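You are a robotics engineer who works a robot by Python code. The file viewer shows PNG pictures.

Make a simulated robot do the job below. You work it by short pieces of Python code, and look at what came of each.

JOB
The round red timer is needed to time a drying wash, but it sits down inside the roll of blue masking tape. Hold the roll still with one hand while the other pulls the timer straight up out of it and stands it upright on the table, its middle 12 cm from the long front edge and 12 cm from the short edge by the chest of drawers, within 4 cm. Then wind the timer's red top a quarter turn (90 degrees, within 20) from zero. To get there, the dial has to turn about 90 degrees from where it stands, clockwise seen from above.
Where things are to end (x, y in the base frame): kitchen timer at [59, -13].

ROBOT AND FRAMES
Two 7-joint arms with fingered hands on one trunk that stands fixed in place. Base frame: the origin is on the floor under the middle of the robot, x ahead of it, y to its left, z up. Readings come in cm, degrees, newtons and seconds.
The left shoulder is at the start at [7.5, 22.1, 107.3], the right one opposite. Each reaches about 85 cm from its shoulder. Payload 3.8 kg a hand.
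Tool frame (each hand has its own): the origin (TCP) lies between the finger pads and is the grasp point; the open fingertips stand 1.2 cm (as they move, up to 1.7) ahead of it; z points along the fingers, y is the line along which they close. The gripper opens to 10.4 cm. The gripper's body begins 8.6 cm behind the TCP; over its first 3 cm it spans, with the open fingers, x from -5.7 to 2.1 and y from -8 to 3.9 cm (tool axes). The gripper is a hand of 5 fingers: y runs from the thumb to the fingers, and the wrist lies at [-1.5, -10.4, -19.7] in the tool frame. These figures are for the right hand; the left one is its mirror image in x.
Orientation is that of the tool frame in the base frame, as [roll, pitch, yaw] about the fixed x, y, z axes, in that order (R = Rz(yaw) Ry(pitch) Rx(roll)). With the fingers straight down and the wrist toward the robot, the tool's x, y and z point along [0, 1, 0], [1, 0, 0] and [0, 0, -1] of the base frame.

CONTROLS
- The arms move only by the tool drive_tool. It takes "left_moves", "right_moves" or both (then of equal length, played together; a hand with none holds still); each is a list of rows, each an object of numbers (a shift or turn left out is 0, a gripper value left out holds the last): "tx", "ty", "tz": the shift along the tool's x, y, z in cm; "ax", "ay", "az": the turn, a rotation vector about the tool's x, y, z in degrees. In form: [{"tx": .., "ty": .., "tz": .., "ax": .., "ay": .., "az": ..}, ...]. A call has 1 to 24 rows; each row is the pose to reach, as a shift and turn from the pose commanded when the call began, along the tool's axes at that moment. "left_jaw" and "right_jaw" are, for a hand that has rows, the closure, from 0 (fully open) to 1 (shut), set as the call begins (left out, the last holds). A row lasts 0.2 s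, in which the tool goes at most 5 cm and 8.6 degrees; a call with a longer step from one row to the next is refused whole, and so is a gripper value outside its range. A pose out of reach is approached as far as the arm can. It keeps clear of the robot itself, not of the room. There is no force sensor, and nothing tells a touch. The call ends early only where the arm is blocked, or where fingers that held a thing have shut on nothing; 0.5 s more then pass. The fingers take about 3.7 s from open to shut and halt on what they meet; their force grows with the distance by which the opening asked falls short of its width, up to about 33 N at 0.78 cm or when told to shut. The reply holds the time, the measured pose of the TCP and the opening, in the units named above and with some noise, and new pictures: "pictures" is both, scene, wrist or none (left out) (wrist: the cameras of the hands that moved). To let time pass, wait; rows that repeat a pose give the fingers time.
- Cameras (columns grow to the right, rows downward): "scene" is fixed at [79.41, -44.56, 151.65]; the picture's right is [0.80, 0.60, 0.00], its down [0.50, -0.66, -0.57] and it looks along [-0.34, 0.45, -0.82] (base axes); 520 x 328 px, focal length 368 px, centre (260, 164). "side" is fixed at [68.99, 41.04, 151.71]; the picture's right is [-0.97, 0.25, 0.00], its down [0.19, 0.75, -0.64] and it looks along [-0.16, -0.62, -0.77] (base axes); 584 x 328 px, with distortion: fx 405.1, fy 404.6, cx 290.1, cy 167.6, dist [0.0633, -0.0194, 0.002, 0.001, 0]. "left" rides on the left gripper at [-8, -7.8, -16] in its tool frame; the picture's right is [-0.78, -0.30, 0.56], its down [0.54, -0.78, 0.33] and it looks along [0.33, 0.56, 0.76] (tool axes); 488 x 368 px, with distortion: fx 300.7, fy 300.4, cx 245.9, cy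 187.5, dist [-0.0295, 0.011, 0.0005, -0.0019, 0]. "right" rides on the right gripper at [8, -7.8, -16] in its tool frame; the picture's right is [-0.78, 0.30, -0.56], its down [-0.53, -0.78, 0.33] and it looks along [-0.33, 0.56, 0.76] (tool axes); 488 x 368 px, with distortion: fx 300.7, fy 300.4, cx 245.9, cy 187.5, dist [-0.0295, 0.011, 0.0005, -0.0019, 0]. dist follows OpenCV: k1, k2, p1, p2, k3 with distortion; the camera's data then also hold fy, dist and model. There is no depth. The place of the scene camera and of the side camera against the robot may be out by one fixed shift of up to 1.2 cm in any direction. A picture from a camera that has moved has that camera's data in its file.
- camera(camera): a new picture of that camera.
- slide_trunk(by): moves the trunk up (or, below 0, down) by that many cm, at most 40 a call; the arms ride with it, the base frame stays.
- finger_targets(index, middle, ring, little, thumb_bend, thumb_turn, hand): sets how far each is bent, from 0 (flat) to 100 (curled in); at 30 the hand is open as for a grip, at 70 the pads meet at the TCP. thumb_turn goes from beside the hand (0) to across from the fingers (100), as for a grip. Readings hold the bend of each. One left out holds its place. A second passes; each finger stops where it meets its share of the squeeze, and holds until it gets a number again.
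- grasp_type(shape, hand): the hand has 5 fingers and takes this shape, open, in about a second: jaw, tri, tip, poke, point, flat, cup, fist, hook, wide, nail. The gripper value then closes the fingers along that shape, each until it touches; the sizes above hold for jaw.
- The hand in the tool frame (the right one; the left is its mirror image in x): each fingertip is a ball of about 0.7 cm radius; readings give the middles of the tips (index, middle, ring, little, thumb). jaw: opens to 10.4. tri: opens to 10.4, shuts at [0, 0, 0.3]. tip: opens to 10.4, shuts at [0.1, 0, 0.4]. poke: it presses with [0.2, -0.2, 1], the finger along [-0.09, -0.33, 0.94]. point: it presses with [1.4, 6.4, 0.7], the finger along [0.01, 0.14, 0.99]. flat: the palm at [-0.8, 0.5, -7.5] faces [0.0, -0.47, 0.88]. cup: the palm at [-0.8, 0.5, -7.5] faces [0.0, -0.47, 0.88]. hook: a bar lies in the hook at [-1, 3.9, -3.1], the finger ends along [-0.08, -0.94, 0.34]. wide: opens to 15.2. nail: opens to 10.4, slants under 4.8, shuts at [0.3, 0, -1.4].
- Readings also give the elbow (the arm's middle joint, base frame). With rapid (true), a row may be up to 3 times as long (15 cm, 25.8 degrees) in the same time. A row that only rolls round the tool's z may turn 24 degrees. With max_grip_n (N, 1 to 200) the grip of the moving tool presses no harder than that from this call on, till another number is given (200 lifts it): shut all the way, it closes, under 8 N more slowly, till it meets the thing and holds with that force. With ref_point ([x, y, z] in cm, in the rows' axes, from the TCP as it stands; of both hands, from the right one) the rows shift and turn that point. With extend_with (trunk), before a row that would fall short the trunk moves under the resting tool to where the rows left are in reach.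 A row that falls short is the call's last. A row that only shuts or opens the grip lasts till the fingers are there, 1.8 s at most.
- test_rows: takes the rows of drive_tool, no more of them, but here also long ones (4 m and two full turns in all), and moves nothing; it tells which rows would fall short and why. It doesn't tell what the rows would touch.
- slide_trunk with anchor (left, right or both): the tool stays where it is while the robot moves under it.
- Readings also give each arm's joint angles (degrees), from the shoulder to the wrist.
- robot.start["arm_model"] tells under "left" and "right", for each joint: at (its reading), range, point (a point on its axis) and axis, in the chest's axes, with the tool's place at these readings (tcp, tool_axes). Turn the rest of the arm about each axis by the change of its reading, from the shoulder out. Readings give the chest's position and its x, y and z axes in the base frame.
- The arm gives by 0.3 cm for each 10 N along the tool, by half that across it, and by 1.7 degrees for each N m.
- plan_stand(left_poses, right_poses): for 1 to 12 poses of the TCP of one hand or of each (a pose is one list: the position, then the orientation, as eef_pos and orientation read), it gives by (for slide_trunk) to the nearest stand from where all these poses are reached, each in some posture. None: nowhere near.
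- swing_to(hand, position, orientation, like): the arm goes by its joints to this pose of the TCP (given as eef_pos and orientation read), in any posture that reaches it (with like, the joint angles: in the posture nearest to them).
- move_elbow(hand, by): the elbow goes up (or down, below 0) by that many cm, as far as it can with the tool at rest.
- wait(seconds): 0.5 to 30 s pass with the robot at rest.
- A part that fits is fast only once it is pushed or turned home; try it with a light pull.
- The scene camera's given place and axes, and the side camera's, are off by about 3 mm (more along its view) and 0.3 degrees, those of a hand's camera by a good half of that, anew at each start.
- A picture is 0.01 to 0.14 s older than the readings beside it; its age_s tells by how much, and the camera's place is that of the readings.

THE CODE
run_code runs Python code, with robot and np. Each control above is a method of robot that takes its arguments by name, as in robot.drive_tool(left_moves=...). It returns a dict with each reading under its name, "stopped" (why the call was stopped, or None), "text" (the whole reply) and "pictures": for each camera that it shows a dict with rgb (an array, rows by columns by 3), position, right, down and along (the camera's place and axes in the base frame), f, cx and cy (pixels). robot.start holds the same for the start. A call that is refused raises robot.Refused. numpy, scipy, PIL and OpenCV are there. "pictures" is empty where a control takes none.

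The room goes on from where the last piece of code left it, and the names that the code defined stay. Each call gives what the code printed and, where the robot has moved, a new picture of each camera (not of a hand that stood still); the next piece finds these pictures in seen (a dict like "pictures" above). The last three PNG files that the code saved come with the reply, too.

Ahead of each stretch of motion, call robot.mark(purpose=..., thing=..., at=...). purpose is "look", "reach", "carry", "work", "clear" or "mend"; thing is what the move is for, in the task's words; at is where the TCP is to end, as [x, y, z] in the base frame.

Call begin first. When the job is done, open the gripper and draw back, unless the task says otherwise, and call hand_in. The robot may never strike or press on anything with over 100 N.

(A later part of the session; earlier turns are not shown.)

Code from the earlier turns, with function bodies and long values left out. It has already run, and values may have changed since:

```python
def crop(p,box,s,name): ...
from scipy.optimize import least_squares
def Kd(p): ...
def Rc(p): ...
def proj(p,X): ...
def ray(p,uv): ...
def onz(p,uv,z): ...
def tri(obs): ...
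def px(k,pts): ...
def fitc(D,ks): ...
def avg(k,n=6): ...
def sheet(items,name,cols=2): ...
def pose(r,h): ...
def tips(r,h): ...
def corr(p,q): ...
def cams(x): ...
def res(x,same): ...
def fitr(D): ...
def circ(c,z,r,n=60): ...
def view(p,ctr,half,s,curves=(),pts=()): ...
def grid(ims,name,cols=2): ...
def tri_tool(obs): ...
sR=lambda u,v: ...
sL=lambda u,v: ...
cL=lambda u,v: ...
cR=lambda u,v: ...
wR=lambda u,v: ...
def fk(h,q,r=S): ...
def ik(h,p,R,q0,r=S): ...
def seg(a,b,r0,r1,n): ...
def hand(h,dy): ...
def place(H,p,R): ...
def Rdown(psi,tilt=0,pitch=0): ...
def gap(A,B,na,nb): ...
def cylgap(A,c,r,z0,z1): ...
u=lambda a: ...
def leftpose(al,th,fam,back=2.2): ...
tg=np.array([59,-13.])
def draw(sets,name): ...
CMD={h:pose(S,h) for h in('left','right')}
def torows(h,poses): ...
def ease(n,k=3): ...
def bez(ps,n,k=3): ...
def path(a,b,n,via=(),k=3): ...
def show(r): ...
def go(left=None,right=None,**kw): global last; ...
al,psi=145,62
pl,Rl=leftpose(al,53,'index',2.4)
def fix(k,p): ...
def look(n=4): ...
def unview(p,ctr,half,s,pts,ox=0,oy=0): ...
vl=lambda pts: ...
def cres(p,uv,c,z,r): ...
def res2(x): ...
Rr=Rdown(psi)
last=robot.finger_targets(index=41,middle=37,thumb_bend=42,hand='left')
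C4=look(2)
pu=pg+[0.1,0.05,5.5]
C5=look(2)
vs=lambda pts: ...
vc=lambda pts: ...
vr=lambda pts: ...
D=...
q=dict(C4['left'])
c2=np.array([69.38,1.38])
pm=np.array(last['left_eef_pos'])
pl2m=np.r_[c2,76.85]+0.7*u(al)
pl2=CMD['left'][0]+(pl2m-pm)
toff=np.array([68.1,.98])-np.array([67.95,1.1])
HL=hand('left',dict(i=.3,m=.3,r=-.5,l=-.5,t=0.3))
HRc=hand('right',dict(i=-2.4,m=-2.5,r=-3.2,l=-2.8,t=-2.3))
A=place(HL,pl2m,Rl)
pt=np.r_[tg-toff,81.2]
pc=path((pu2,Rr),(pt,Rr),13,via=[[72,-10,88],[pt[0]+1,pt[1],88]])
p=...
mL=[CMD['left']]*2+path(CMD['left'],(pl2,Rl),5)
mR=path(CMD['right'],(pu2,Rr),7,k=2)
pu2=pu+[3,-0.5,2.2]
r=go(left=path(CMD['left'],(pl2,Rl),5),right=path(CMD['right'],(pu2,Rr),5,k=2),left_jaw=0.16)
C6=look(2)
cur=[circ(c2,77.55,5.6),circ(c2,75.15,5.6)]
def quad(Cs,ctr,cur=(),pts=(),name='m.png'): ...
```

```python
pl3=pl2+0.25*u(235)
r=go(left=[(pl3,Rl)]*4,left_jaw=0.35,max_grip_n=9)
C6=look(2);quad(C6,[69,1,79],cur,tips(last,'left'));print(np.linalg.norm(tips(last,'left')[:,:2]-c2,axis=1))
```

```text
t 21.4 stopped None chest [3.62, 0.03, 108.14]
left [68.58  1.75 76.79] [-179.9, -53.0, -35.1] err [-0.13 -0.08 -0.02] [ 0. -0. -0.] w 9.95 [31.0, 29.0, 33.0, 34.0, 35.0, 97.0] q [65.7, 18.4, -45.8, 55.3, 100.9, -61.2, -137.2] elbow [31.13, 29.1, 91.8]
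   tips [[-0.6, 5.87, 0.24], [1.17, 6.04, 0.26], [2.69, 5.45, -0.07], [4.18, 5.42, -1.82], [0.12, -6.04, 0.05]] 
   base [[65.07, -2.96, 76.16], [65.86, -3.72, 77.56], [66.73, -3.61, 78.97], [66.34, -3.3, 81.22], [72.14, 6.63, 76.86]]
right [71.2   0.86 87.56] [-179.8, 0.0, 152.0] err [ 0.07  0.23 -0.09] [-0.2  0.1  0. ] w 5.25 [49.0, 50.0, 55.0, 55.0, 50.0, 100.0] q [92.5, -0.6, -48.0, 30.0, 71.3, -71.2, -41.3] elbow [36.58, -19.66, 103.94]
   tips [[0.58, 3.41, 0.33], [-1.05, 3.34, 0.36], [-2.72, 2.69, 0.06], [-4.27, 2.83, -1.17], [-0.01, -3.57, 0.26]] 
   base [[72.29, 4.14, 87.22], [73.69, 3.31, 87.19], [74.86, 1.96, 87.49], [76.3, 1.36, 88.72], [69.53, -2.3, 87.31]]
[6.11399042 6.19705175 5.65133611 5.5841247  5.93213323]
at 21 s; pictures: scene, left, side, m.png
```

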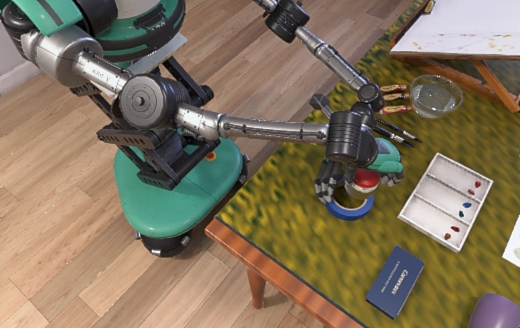

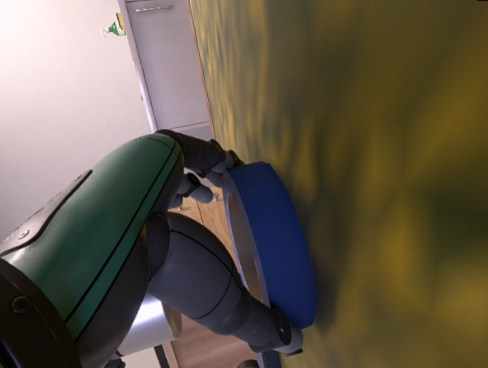

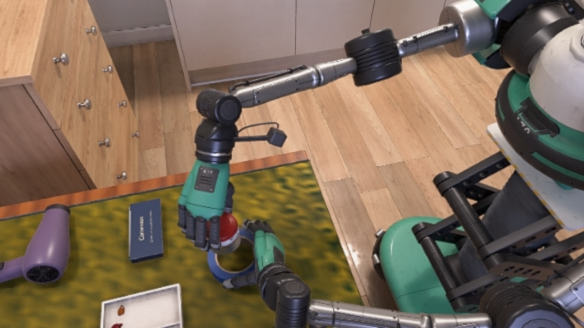

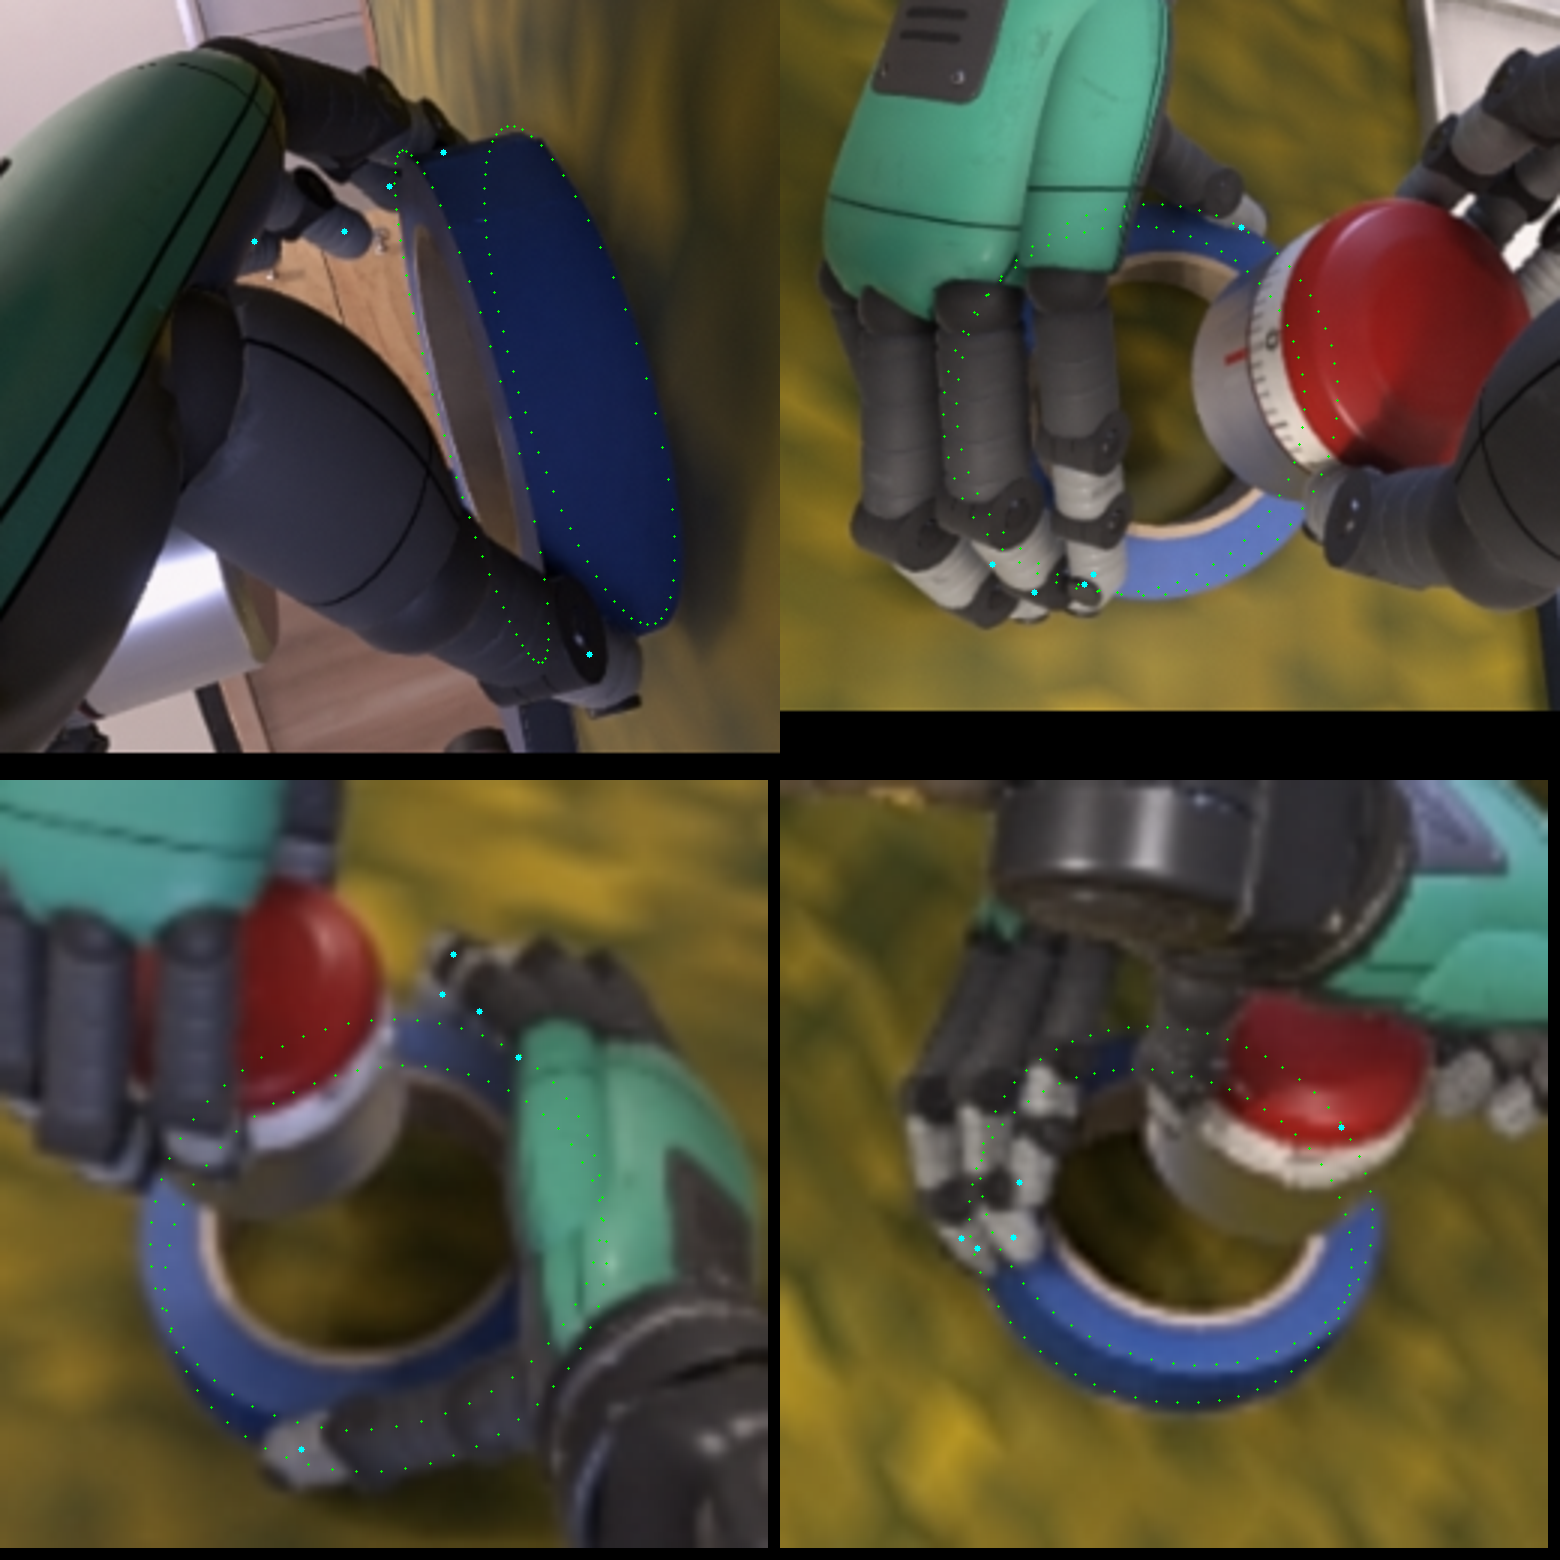

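```python
A=place(HL,*pose(last,'left'))
pt=np.r_[tg-toff,79.9]
pc=path(CMD['right'],(pt+[0,0,0.4],Rr),14,via=[[72,-10,88.5],[pt[0],pt[1],89.5]])+[(pt,Rr)]
print([(p.round(1).tolist(),float(cylgap(A,p[:2]+toff,3.1,p[2]-4.8,p[2]+1.3).min().round(1))) for p,R in pc])
robot.mark(purpose='carry',thing='round red timer',at=pt.round(1).tolist())
r=go(right=pc,max_grip_n=16)
C7=look(3);curT=[circ(tg,75.15,3.1),circ(tg,78.6,3.1)]
quad(C7,[59,-13,78],curT)
```

```text
[([71.2, -0.0, 87.7], 2.2), ([71.1, -1.4, 87.8], 1.9), ([70.8, -3.3, 88.0], 1.5), ([70.0, -5.2, 88.1], 1.5), ([68.9, -6.9, 88.2], 1.8), ([67.6, -8.4, 88.1], 2.3), ([66.0, -9.6, 87.9], 3.1), ([64.3, -10.7, 87.5], 4.2), ([62.7, -11.5, 86.7], 5.2), ([61.1, -12.2, 85.6], 5.9), ([59.8, -12.6, 84.1], 6.3), ([59.1, -12.8, 82.3], 6.8), ([58.9, -12.9, 81.0], 6.9), ([58.9, -12.9, 80.3], 7.0), ([58.9, -12.9, 79.9], 7.0)]
t 24.9 stopped None chest [3.61, 0.02, 108.11]
left [68.55  1.77 76.82] [180.0, -53.0, -35.0] err [-0.16 -0.06  0.01] [-0.  0.  0.] w 9.95 [32.0, 30.0, 37.0, 38.0, 34.0, 97.0] q [66.4, 19.2, -47.7, 55.4, 102.8, -60.3, -137.3] elbow [31.62, 29.73, 91.98]
   tips [[-0.58, 5.7, 0.28], [1.07, 5.83, 0.23], [2.73, 5.15, -0.08], [4.26, 4.92, -1.5], [0.04, -6.0, 0.14]] 
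   base [[65.18, -2.83, 76.19], [65.88, -3.48, 77.54], [66.89, -3.35, 79.05], [66.85, -3.04, 81.12], [72.1, 6.61, 76.77]]
right [ 59.08 -12.79  80.04] [-179.8, 0.0, 152.0] err [0.23 0.09 0.14] [-0.2  0.1  0. ] w 5.25 [49.0, 50.0, 55.0, 55.0, 50.0, 100.0] q [61.8, 37.6, -43.2, 89.0, 74.2, -72.6, -28.9] elbow [27.33, -38.2, 92.59]
   tips [[0.58, 3.41, 0.33], [-1.05, 3.34, 0.36], [-2.72, 2.69, 0.06], [-4.27, 2.83, -1.17], [-0.01, -3.57, 0.26]] 
   base [[60.17, -9.51, 79.7], [61.57, -10.34, 79.67], [62.74, -11.69, 79.97], [64.18, -12.29, 81.2], [57.41, -15.95, 79.79]]
at 25 s; pictures: scene, right, side, m.png
```

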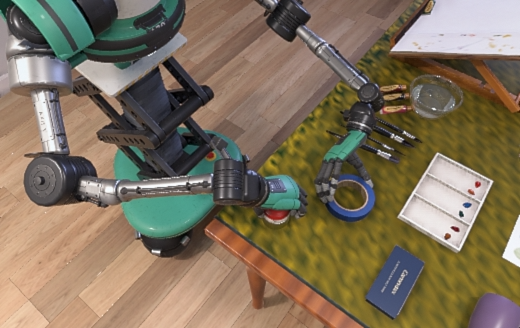

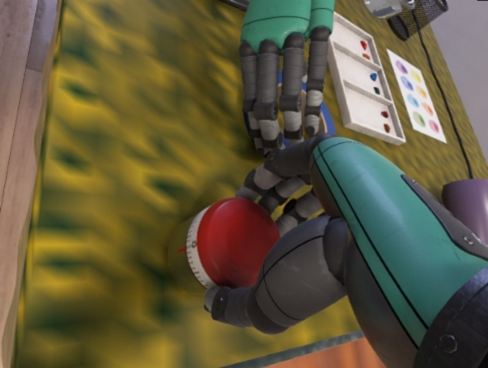

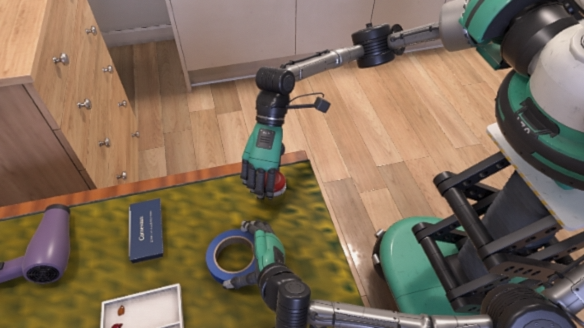

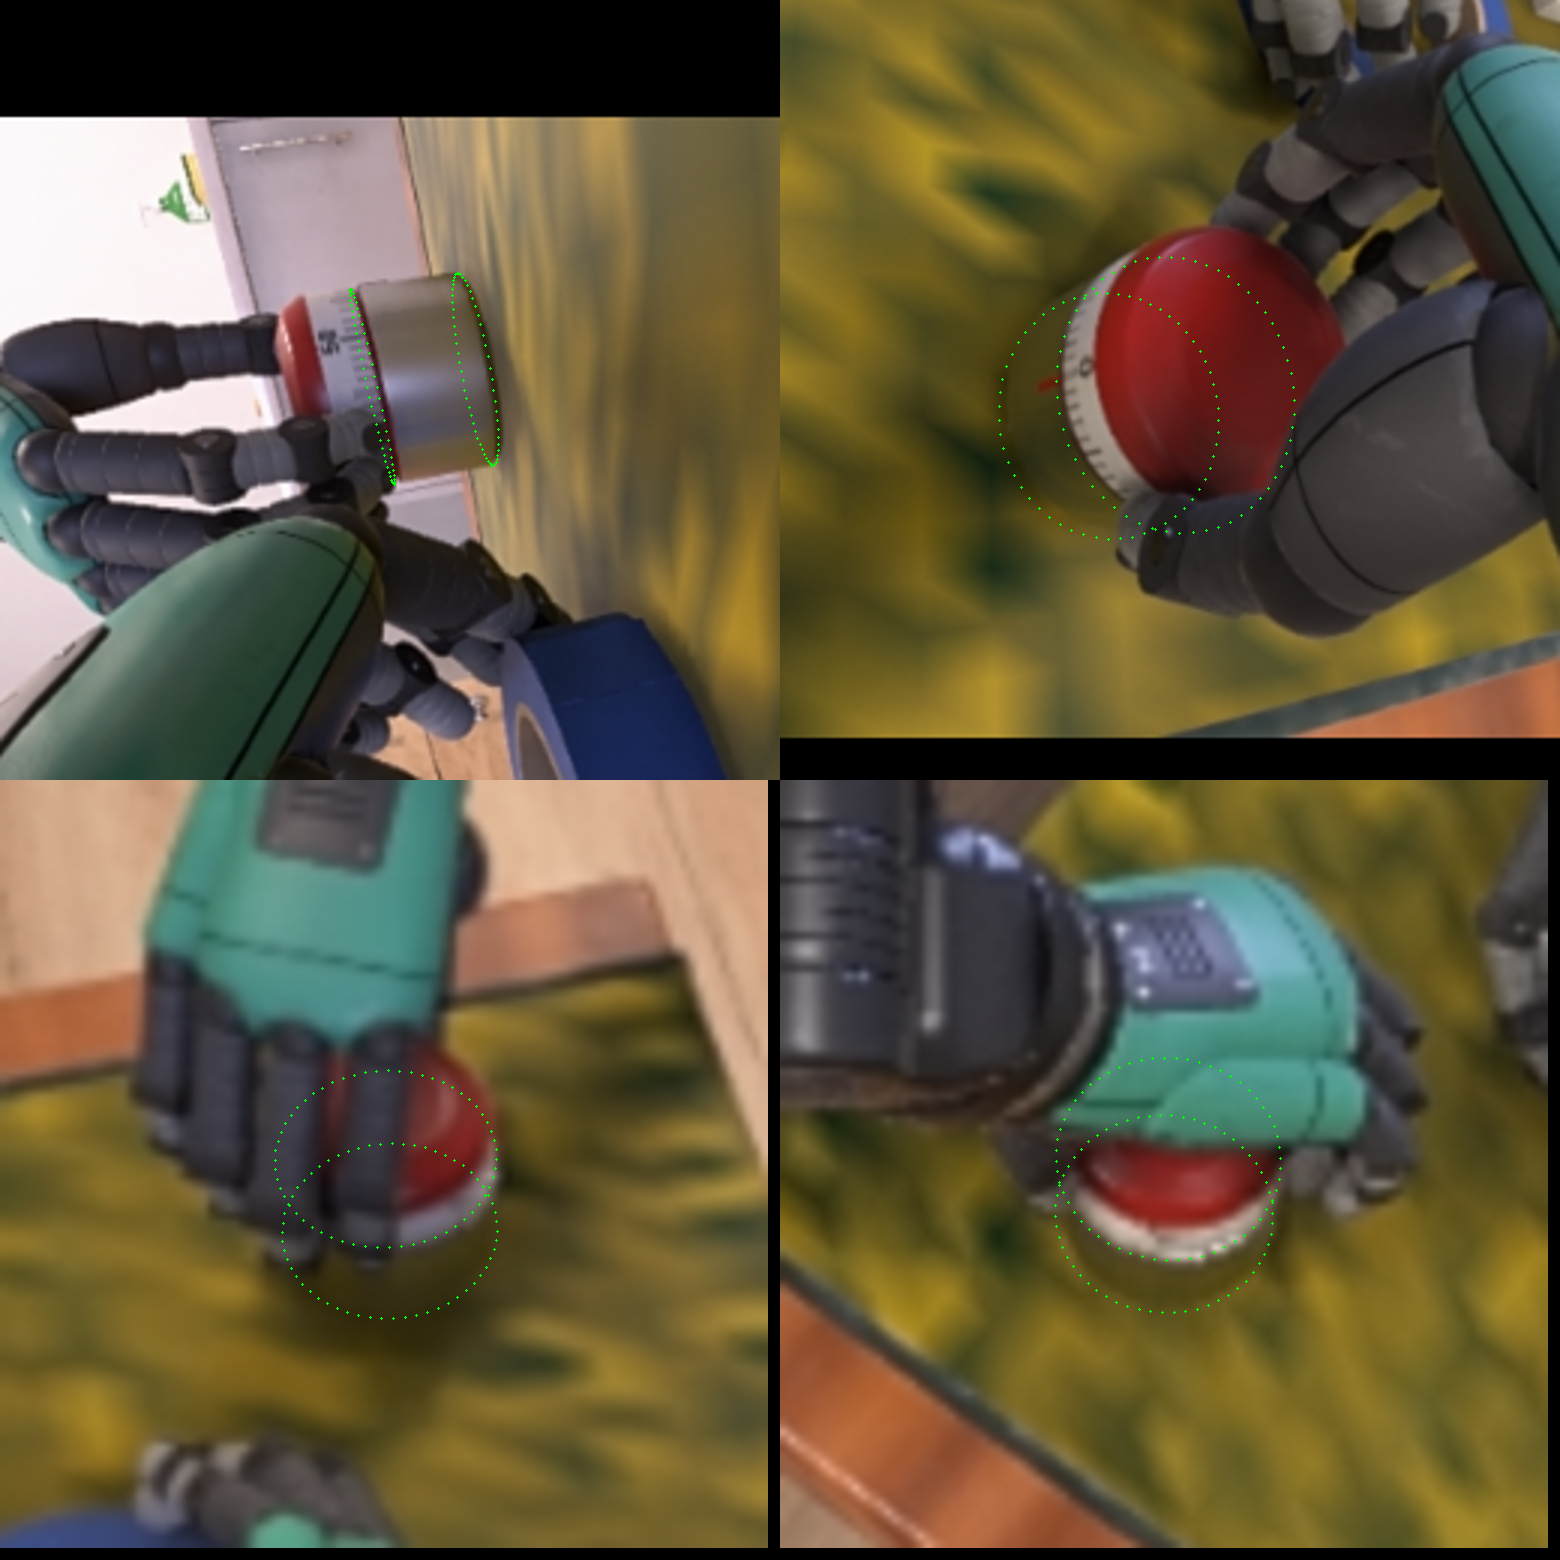

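```python
robot.mark(purpose='clear',thing='round red timer',at=pt.round(1).tolist())
r=go(right=[CMD['right']],right_jaw=0.28)
plb=CMD['left'][0]+8*u(al)+[0,0,12]
robot.mark(purpose='clear',thing='roll of blue masking tape',at=plb.round(1).tolist())
r=go(left=[CMD['left']]*4+path(CMD['left'],(plb,Rl),8,via=[CMD['left'][0]+1.5*u(al)+[0,0,6]]),left_jaw=0.05)
C8=look(3);quad(C8,[59,-13,78],curT)
```

```text
t 26.3 stopped None chest [3.59, 0.04, 108.11]
left [68.63  1.91 76.94] [-179.6, -53.1, -35.3] err [-0.08  0.08  0.13] [ 0.1 -0.2  0. ] w 10.15 [32.0, 31.0, 37.0, 39.0, 33.0, 97.0] q [66.5, 19.3, -47.7, 55.4, 102.7, -60.3, -137.3] elbow [31.34, 29.59, 92.06]
   tips [[-0.55, 5.72, 0.3], [0.99, 5.77, 0.24], [2.73, 5.15, -0.08], [4.26, 4.92, -1.5], [0.04, -6.0, 0.14]] 
   base [[65.28, -2.72, 76.3], [65.96, -3.27, 77.56], [66.96, -3.22, 79.15], [66.91, -2.91, 81.23], [72.18, 6.75, 76.91]]
right [ 59.07 -12.78  80.02] [-179.8, 0.0, 152.0] err [0.22 0.1  0.12] [-0.2  0.1  0. ] w 7.52 [41.0, 41.0, 42.0, 42.0, 41.0, 99.0] q [61.8, 37.6, -43.2, 88.9, 74.2, -72.5, -29.0] elbow [27.33, -38.2, 92.59]
   tips [[0.59, 4.37, 0.37], [-1.08, 4.37, 0.36], [-2.65, 4.45, -0.05], [-4.31, 4.52, -1.47], [0.02, -4.59, 0.3]] 
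   base [[60.6, -8.65, 79.63], [62.07, -9.43, 79.64], [63.5, -10.09, 80.05], [65.0, -10.81, 81.47], [56.9, -16.82, 79.74]]
t 30.2 stopped None chest [3.58, 0.02, 108.18]
left [62.14  6.33 88.93] [179.8, -53.1, -34.9] err [-0.02 -0.08  0.12] [-0.2 -0.  -0.1] w 14.46 [17.0, 19.0, 16.0, 4.0, 0.0, 100.0] q [64.8, 38.2, -43.4, 87.9, 103.3, -63.3, -115.7] elbow [27.6, 38.34, 93.82]
   tips [[-0.56, 7.88, -1.11], [1.09, 7.92, -0.93], [2.82, 7.92, -1.27], [4.51, 7.57, -3.48], [-0.01, -8.05, -1.21]] 
   base [[56.61, 0.58, 89.17], [57.52, -0.1, 90.38], [58.15, -0.54, 91.96], [57.74, 0.19, 94.64], [65.97, 13.48, 89.63]]
right [ 59.07 -12.82  80.  ] [-179.8, 0.0, 152.0] err [0.22 0.06 0.1 ] [-0.2  0.1  0. ] w 7.52 [41.0, 41.0, 42.0, 41.0, 41.0, 99.0] q [61.7, 37.5, -43.3, 88.8, 74.2, -72.5, -29.0] elbow [27.17, -38.2, 92.77]
   tips [[0.59, 4.37, 0.37], [-1.08, 4.37, 0.36], [-2.56, 4.5, -0.08], [-4.3, 4.67, -1.4], [0.02, -4.59, 0.3]] 
   base [[60.6, -8.69, 79.61], [62.07, -9.47, 79.62], [63.44, -10.05, 80.06], [65.06, -10.71, 81.38], [56.9, -16.86, 79.72]]
at 30 s; pictures: scene, right, left, side, m.png
```

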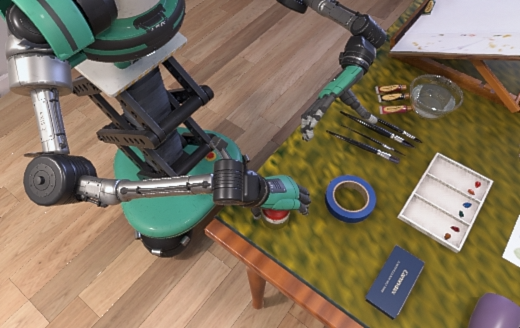

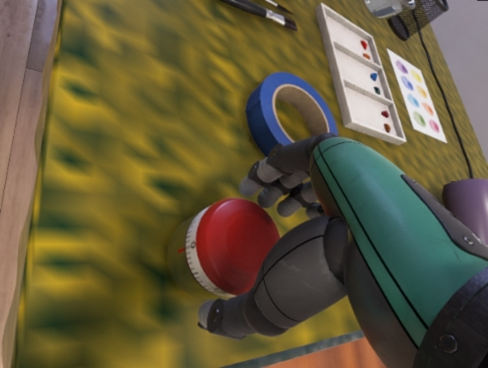

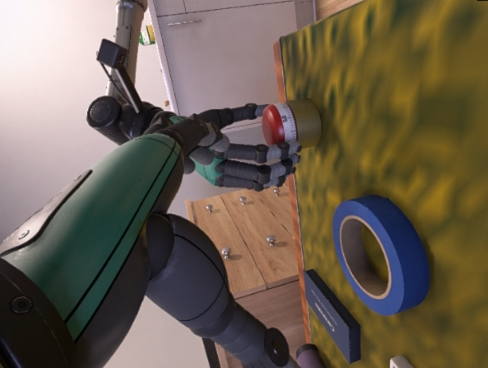

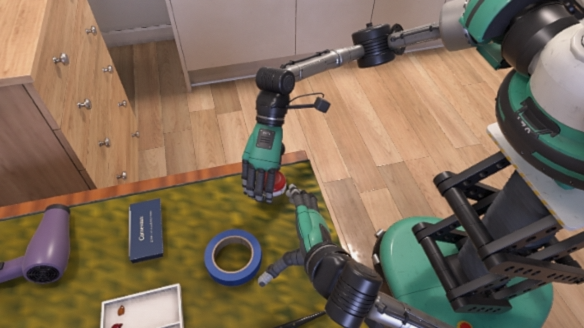

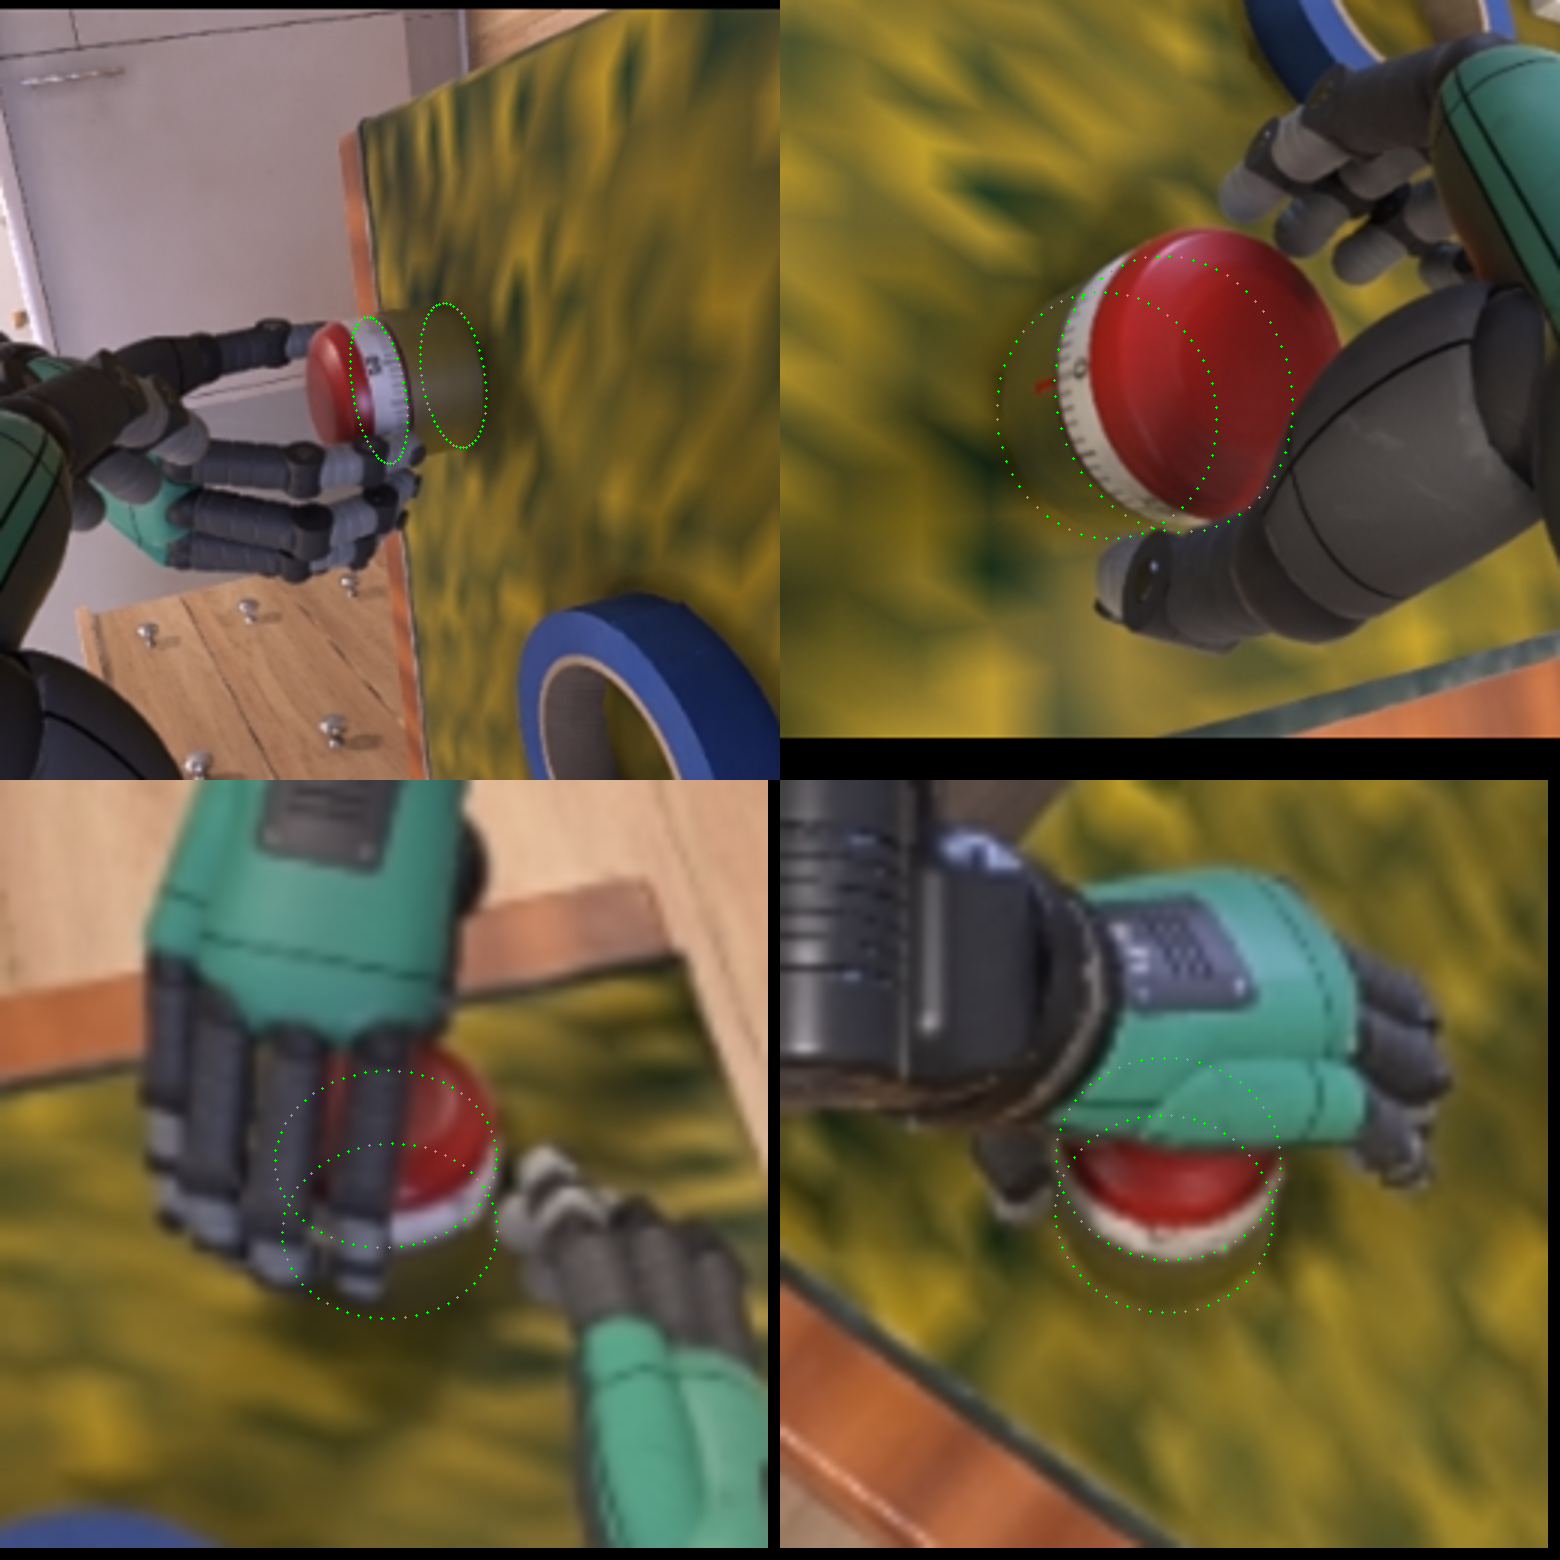

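```python
pw=CMD['right'][0]+[-0.08,0,0.25]
robot.mark(purpose='reach',thing="timer's red top",at=pw.round(1).tolist())
r=go(right=[(pw,Rr)]*5,right_jaw=0.56,max_grip_n=18)
axis=pw+Rr@[-0.15,-0.03,0]
def wound(a,dz):
    R=Rdown(psi-a);return axis-R@[-0.15,-0.03,0]+[0,0,dz],R
Cg=look(2)
robot.mark(purpose='work',thing="timer's red top",at=pw.round(1).tolist())
r=go(right=[wound(0,-.2),wound(0,-.4)]+[wound(a,-.4) for a in (3,9,16,23,28,30)])
C9=look(3)
mk=np.r_[tg+3.1*u(180)[:2],78.0]
grid([view(Cs[k],[59,-13,78],h,s,(),[mk]) for Cs in (Cg,C9) for k,h,s in(('left',50,8),('right',80,5))],'m.png')
```

```text
t 31.7 stopped None chest [3.6, 0.02, 108.18]
left [62.16  6.37 88.84] [179.8, -53.1, -35.1] err [ 0.   -0.04  0.03] [-0.2 -0.  -0.3] w 14.46 [17.0, 19.0, 16.0, 4.0, 0.0, 100.0] q [64.8, 38.1, -43.5, 87.9, 103.3, -63.3, -115.7] elbow [28.12, 38.38, 94.01]
   tips [[-0.56, 7.88, -1.11], [1.09, 7.92, -0.93], [2.82, 7.92, -1.27], [4.51, 7.57, -3.48], [-0.01, -8.05, -1.21]] 
   base [[56.61, 0.64, 89.08], [57.52, -0.04, 90.29], [58.14, -0.48, 91.87], [57.74, 0.24, 94.55], [66.01, 13.51, 89.54]]
right [ 58.86 -12.7   80.14] [-179.9, 0.0, 152.0] err [ 0.09  0.18 -0.01] [-0.1  0.  -0. ] w 5.28 [49.0, 49.0, 54.0, 54.0, 50.0, 100.0] q [61.8, 37.7, -43.2, 89.3, 74.3, -72.6, -28.7] elbow [27.11, -38.32, 92.64]
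   tips [[0.51, 3.6, 0.41], [-1.04, 3.55, 0.41], [-2.74, 2.76, 0.03], [-4.23, 3.06, -1.28], [0.07, -3.5, 0.32]] 
   base [[60.1, -9.28, 79.72], [61.44, -10.05, 79.72], [62.57, -11.55, 80.11], [64.03, -11.98, 81.41], [57.15, -15.76, 79.83]]
t 33.5 stopped None chest [3.56, 0.03, 108.12]
left [62.11  6.38 88.87] [179.8, -53.1, -34.9] err [-0.05 -0.03  0.06] [-0.2 -0.  -0.1] w 14.46 [17.0, 19.0, 16.0, 4.0, 0.0, 100.0] q [64.9, 38.2, -43.4, 87.9, 103.3, -63.3, -115.6] elbow [28.26, 38.4, 93.79]
   tips [[-0.56, 7.88, -1.11], [1.09, 7.92, -0.93], [2.82, 7.92, -1.27], [4.51, 7.57, -3.48], [-0.01, -8.05, -1.21]] 
   base [[56.58, 0.63, 89.11], [57.49, -0.05, 90.32], [58.12, -0.49, 91.9], [57.71, 0.24, 94.58], [65.94, 13.53, 89.57]]
right [ 58.91 -12.73  80.12] [179.7, 0.2, 122.4] err [0.08 0.1  0.37] [-0.  -0.4  0.4] w 5.19 [49.0, 49.0, 54.0, 54.0, 52.0, 100.0] q [58.1, 40.6, -44.9, 101.4, 52.1, -69.4, 10.8] elbow [25.67, -39.52, 91.81]
   tips [[0.51, 3.6, 0.41], [-1.04, 3.55, 0.41], [-2.74, 2.76, 0.03], [-4.23, 3.06, -1.28], [0.07, -3.5, 0.32]] 
   base [[61.68, -10.37, 79.73], [62.47, -11.71, 79.73], [62.71, -13.56, 80.11], [63.75, -14.66, 81.43], [55.92, -14.55, 79.78]]
at 33 s; pictures: scene, right, side, m.png
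```

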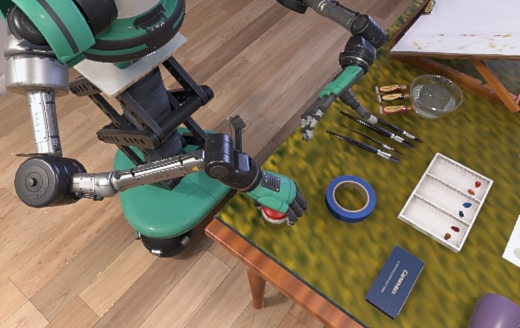

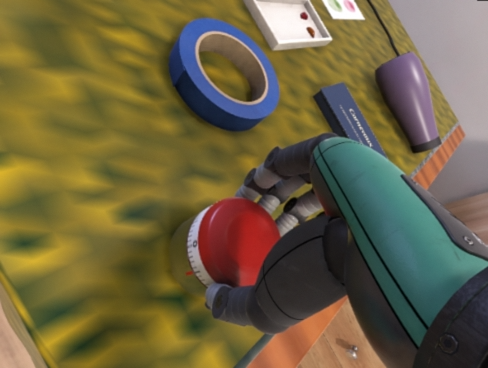

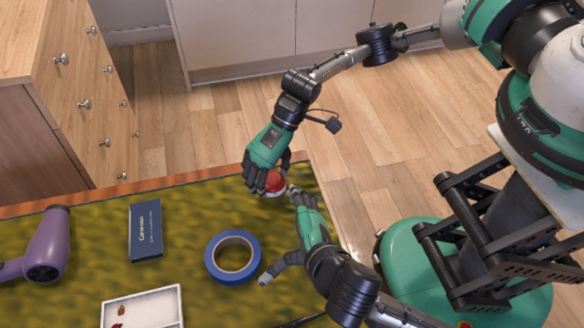

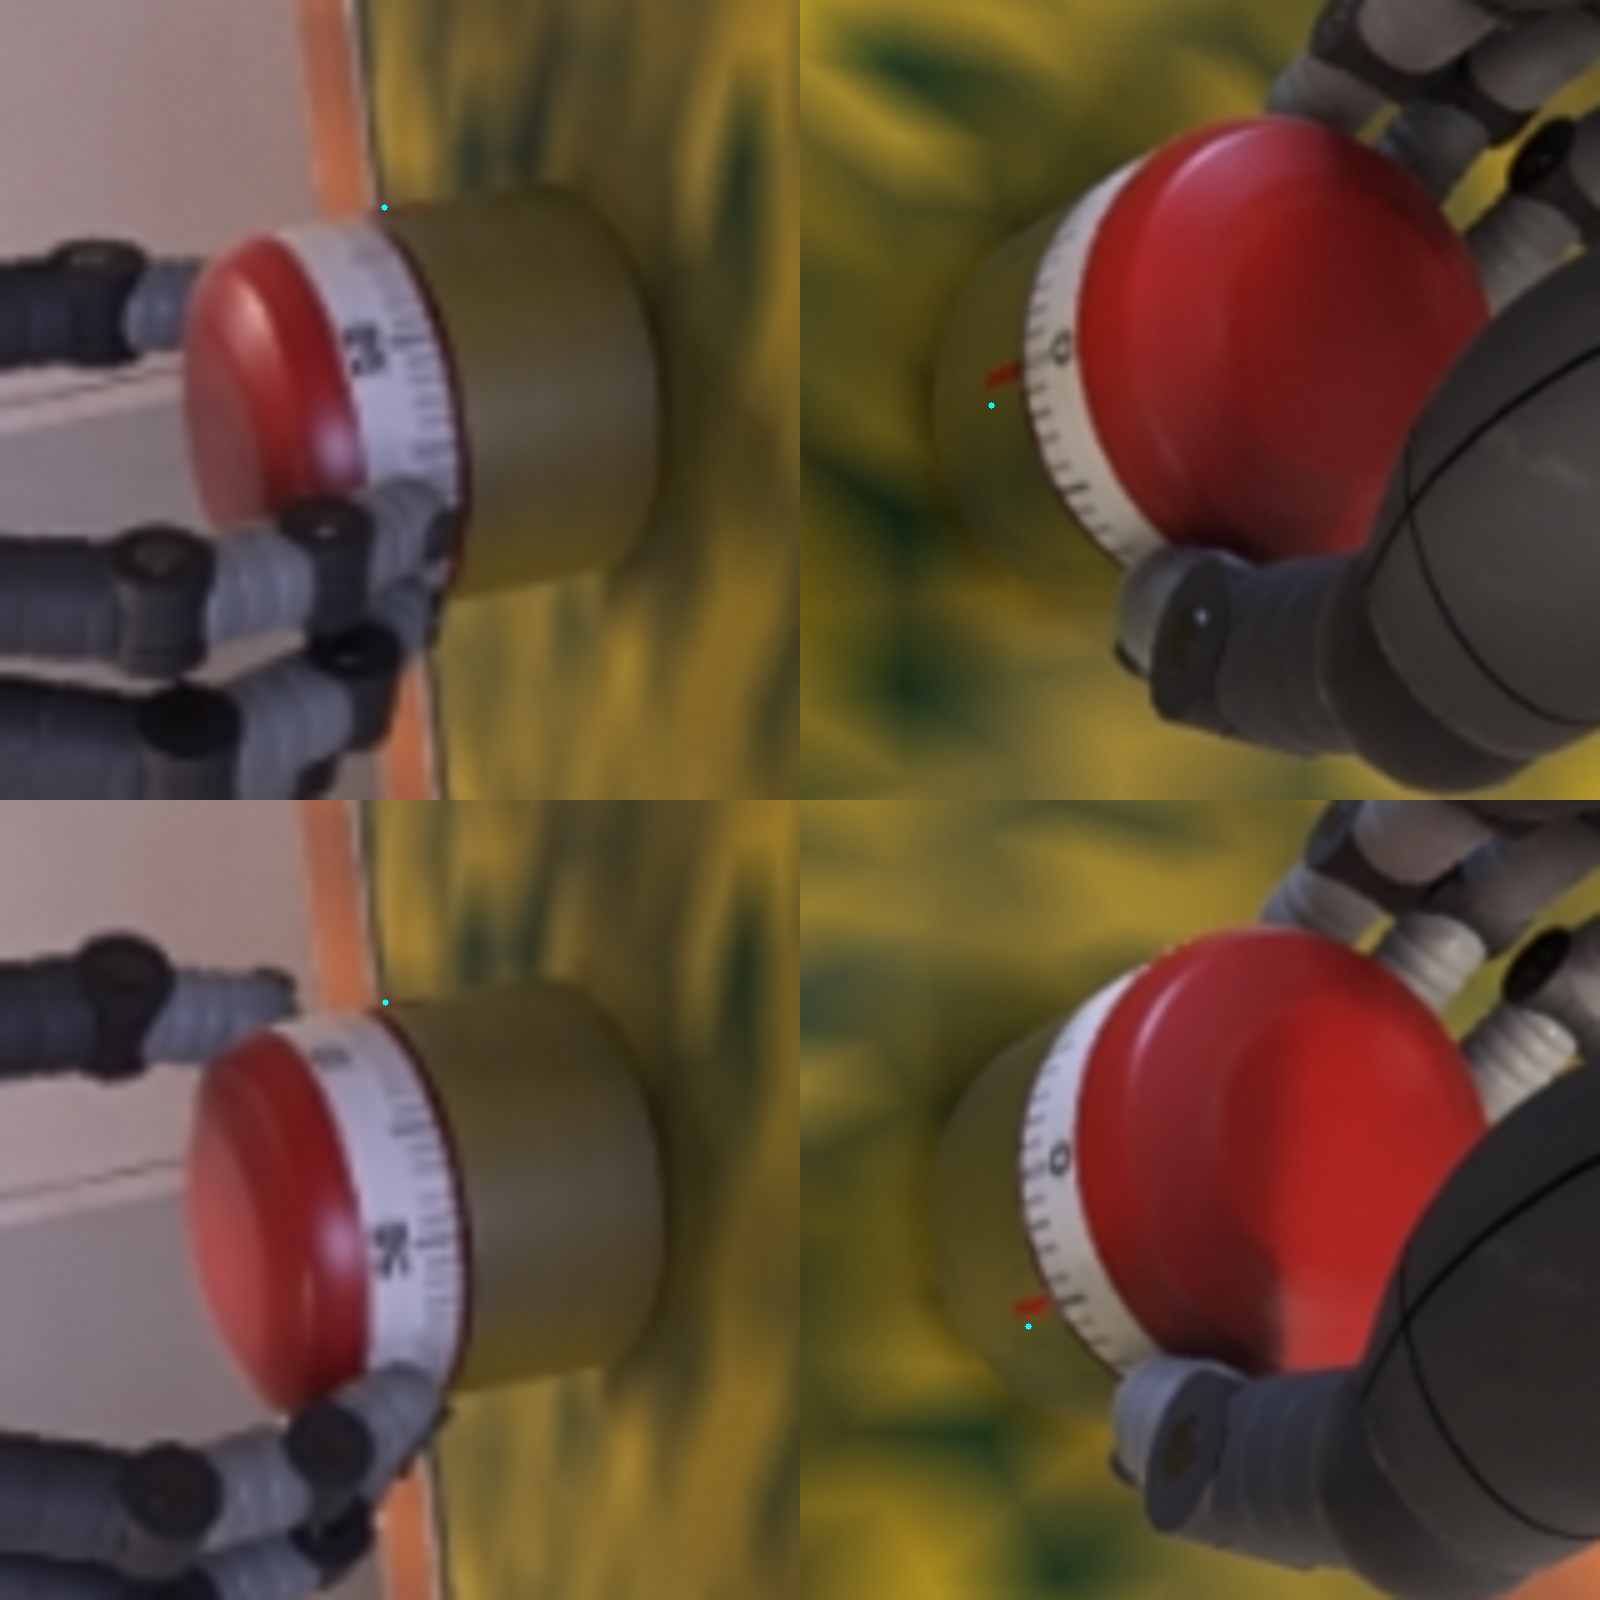

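```python
HL=hand('left',dict(i=2,m=2,r=2,l=2,t=2))
ple=np.array([51,14,90.])
mL=path(CMD['left'],(ple,Rl),9);mL+= [mL[-1]]*2
mR=[wound(30+63*e,-.4) for e in ease(11)]
gs=[gap(place(HL,*a),place(HRc,*b),HL[1],HRc[1])[0] for a,b in zip(mL,mR)];print(gs)
t=robot.test_rows(left_moves=torows('left',mL),right_moves=torows('right',mR))['text'];print(t)
if min(gs)>3 and t.startswith('every row'):
    robot.mark(purpose='work',thing="timer's red top",at=mR[-1][0].round(1).tolist())
    r=go(mL,mR)
    C10=look(4)
    grid([view(C10[k],[59,-13,78],h,s,(),[mk]) for k,h,s in(('left',40,10),('right',80,5),('side',40,10),('scene',40,10))],'m.png')
```

```text
[9.2, 10.5, 9.4, 8.2, 7.4, 7.2, 7.8, 8.7, 9.5, 9.9, 10.1]
every row is in reach
left fingertips at the last pose, as now bent (base frame): [[45.4, 8.2, 90.2], [46.4, 7.5, 91.4], [46.9, 7.1, 93.0], [46.6, 7.9, 95.7], [54.8, 21.1, 90.7]]
right fingertips at the last pose, as now bent (base frame): [[62.3, -14.1, 79.4], [61.5, -15.5, 79.4], [60.0, -16.6, 79.8], [59.4, -17.9, 81.0], [56.0, -11.0, 79.5]]
t 36.0 stopped None chest [3.66, -0.04, 108.34]
left [51.05 14.   90.  ] [179.8, -53.1, -34.9] err [0.05 0.   0.  ] [-0.2 -0.  -0.1] w 14.46 [17.0, 19.0, 16.0, 4.0, 0.0, 100.0] q [45.3, 64.4, -30.5, 114.5, 116.2, -58.1, -116.6] elbow [17.15, 47.89, 97.16]
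   tips [[-0.56, 7.88, -1.11], [1.09, 7.92, -0.93], [2.82, 7.92, -1.27], [4.51, 7.57, -3.48], [-0.01, -8.05, -1.21]] 
   base [[45.52, 8.25, 90.24], [46.43, 7.57, 91.45], [47.06, 7.13, 93.03], [46.65, 7.86, 95.71], [54.88, 21.15, 90.7]]
right [ 59.02 -12.65  80.05] [179.8, -0.3, 58.9] err [0.03 0.21 0.3 ] [ 0.2 -0.3 -0.1] w 5.23 [49.0, 49.0, 54.0, 54.0, 52.0, 100.0] q [59.0, 24.6, -48.6, 99.9, 13.6, -103.1, 72.4] elbow [28.61, -32.07, 89.39]
   tips [[0.51, 3.6, 0.41], [-1.12, 3.39, 0.35], [-2.74, 2.76, 0.03], [-4.23, 3.06, -1.28], [0.08, -3.49, 0.24]] 
   base [[62.37, -14.07, 79.66], [61.35, -15.36, 79.71], [59.97, -16.42, 80.02], [59.45, -17.86, 81.32], [56.07, -10.78, 79.8]]
at 36 s; pictures: scene, right, left, side, m.png
```

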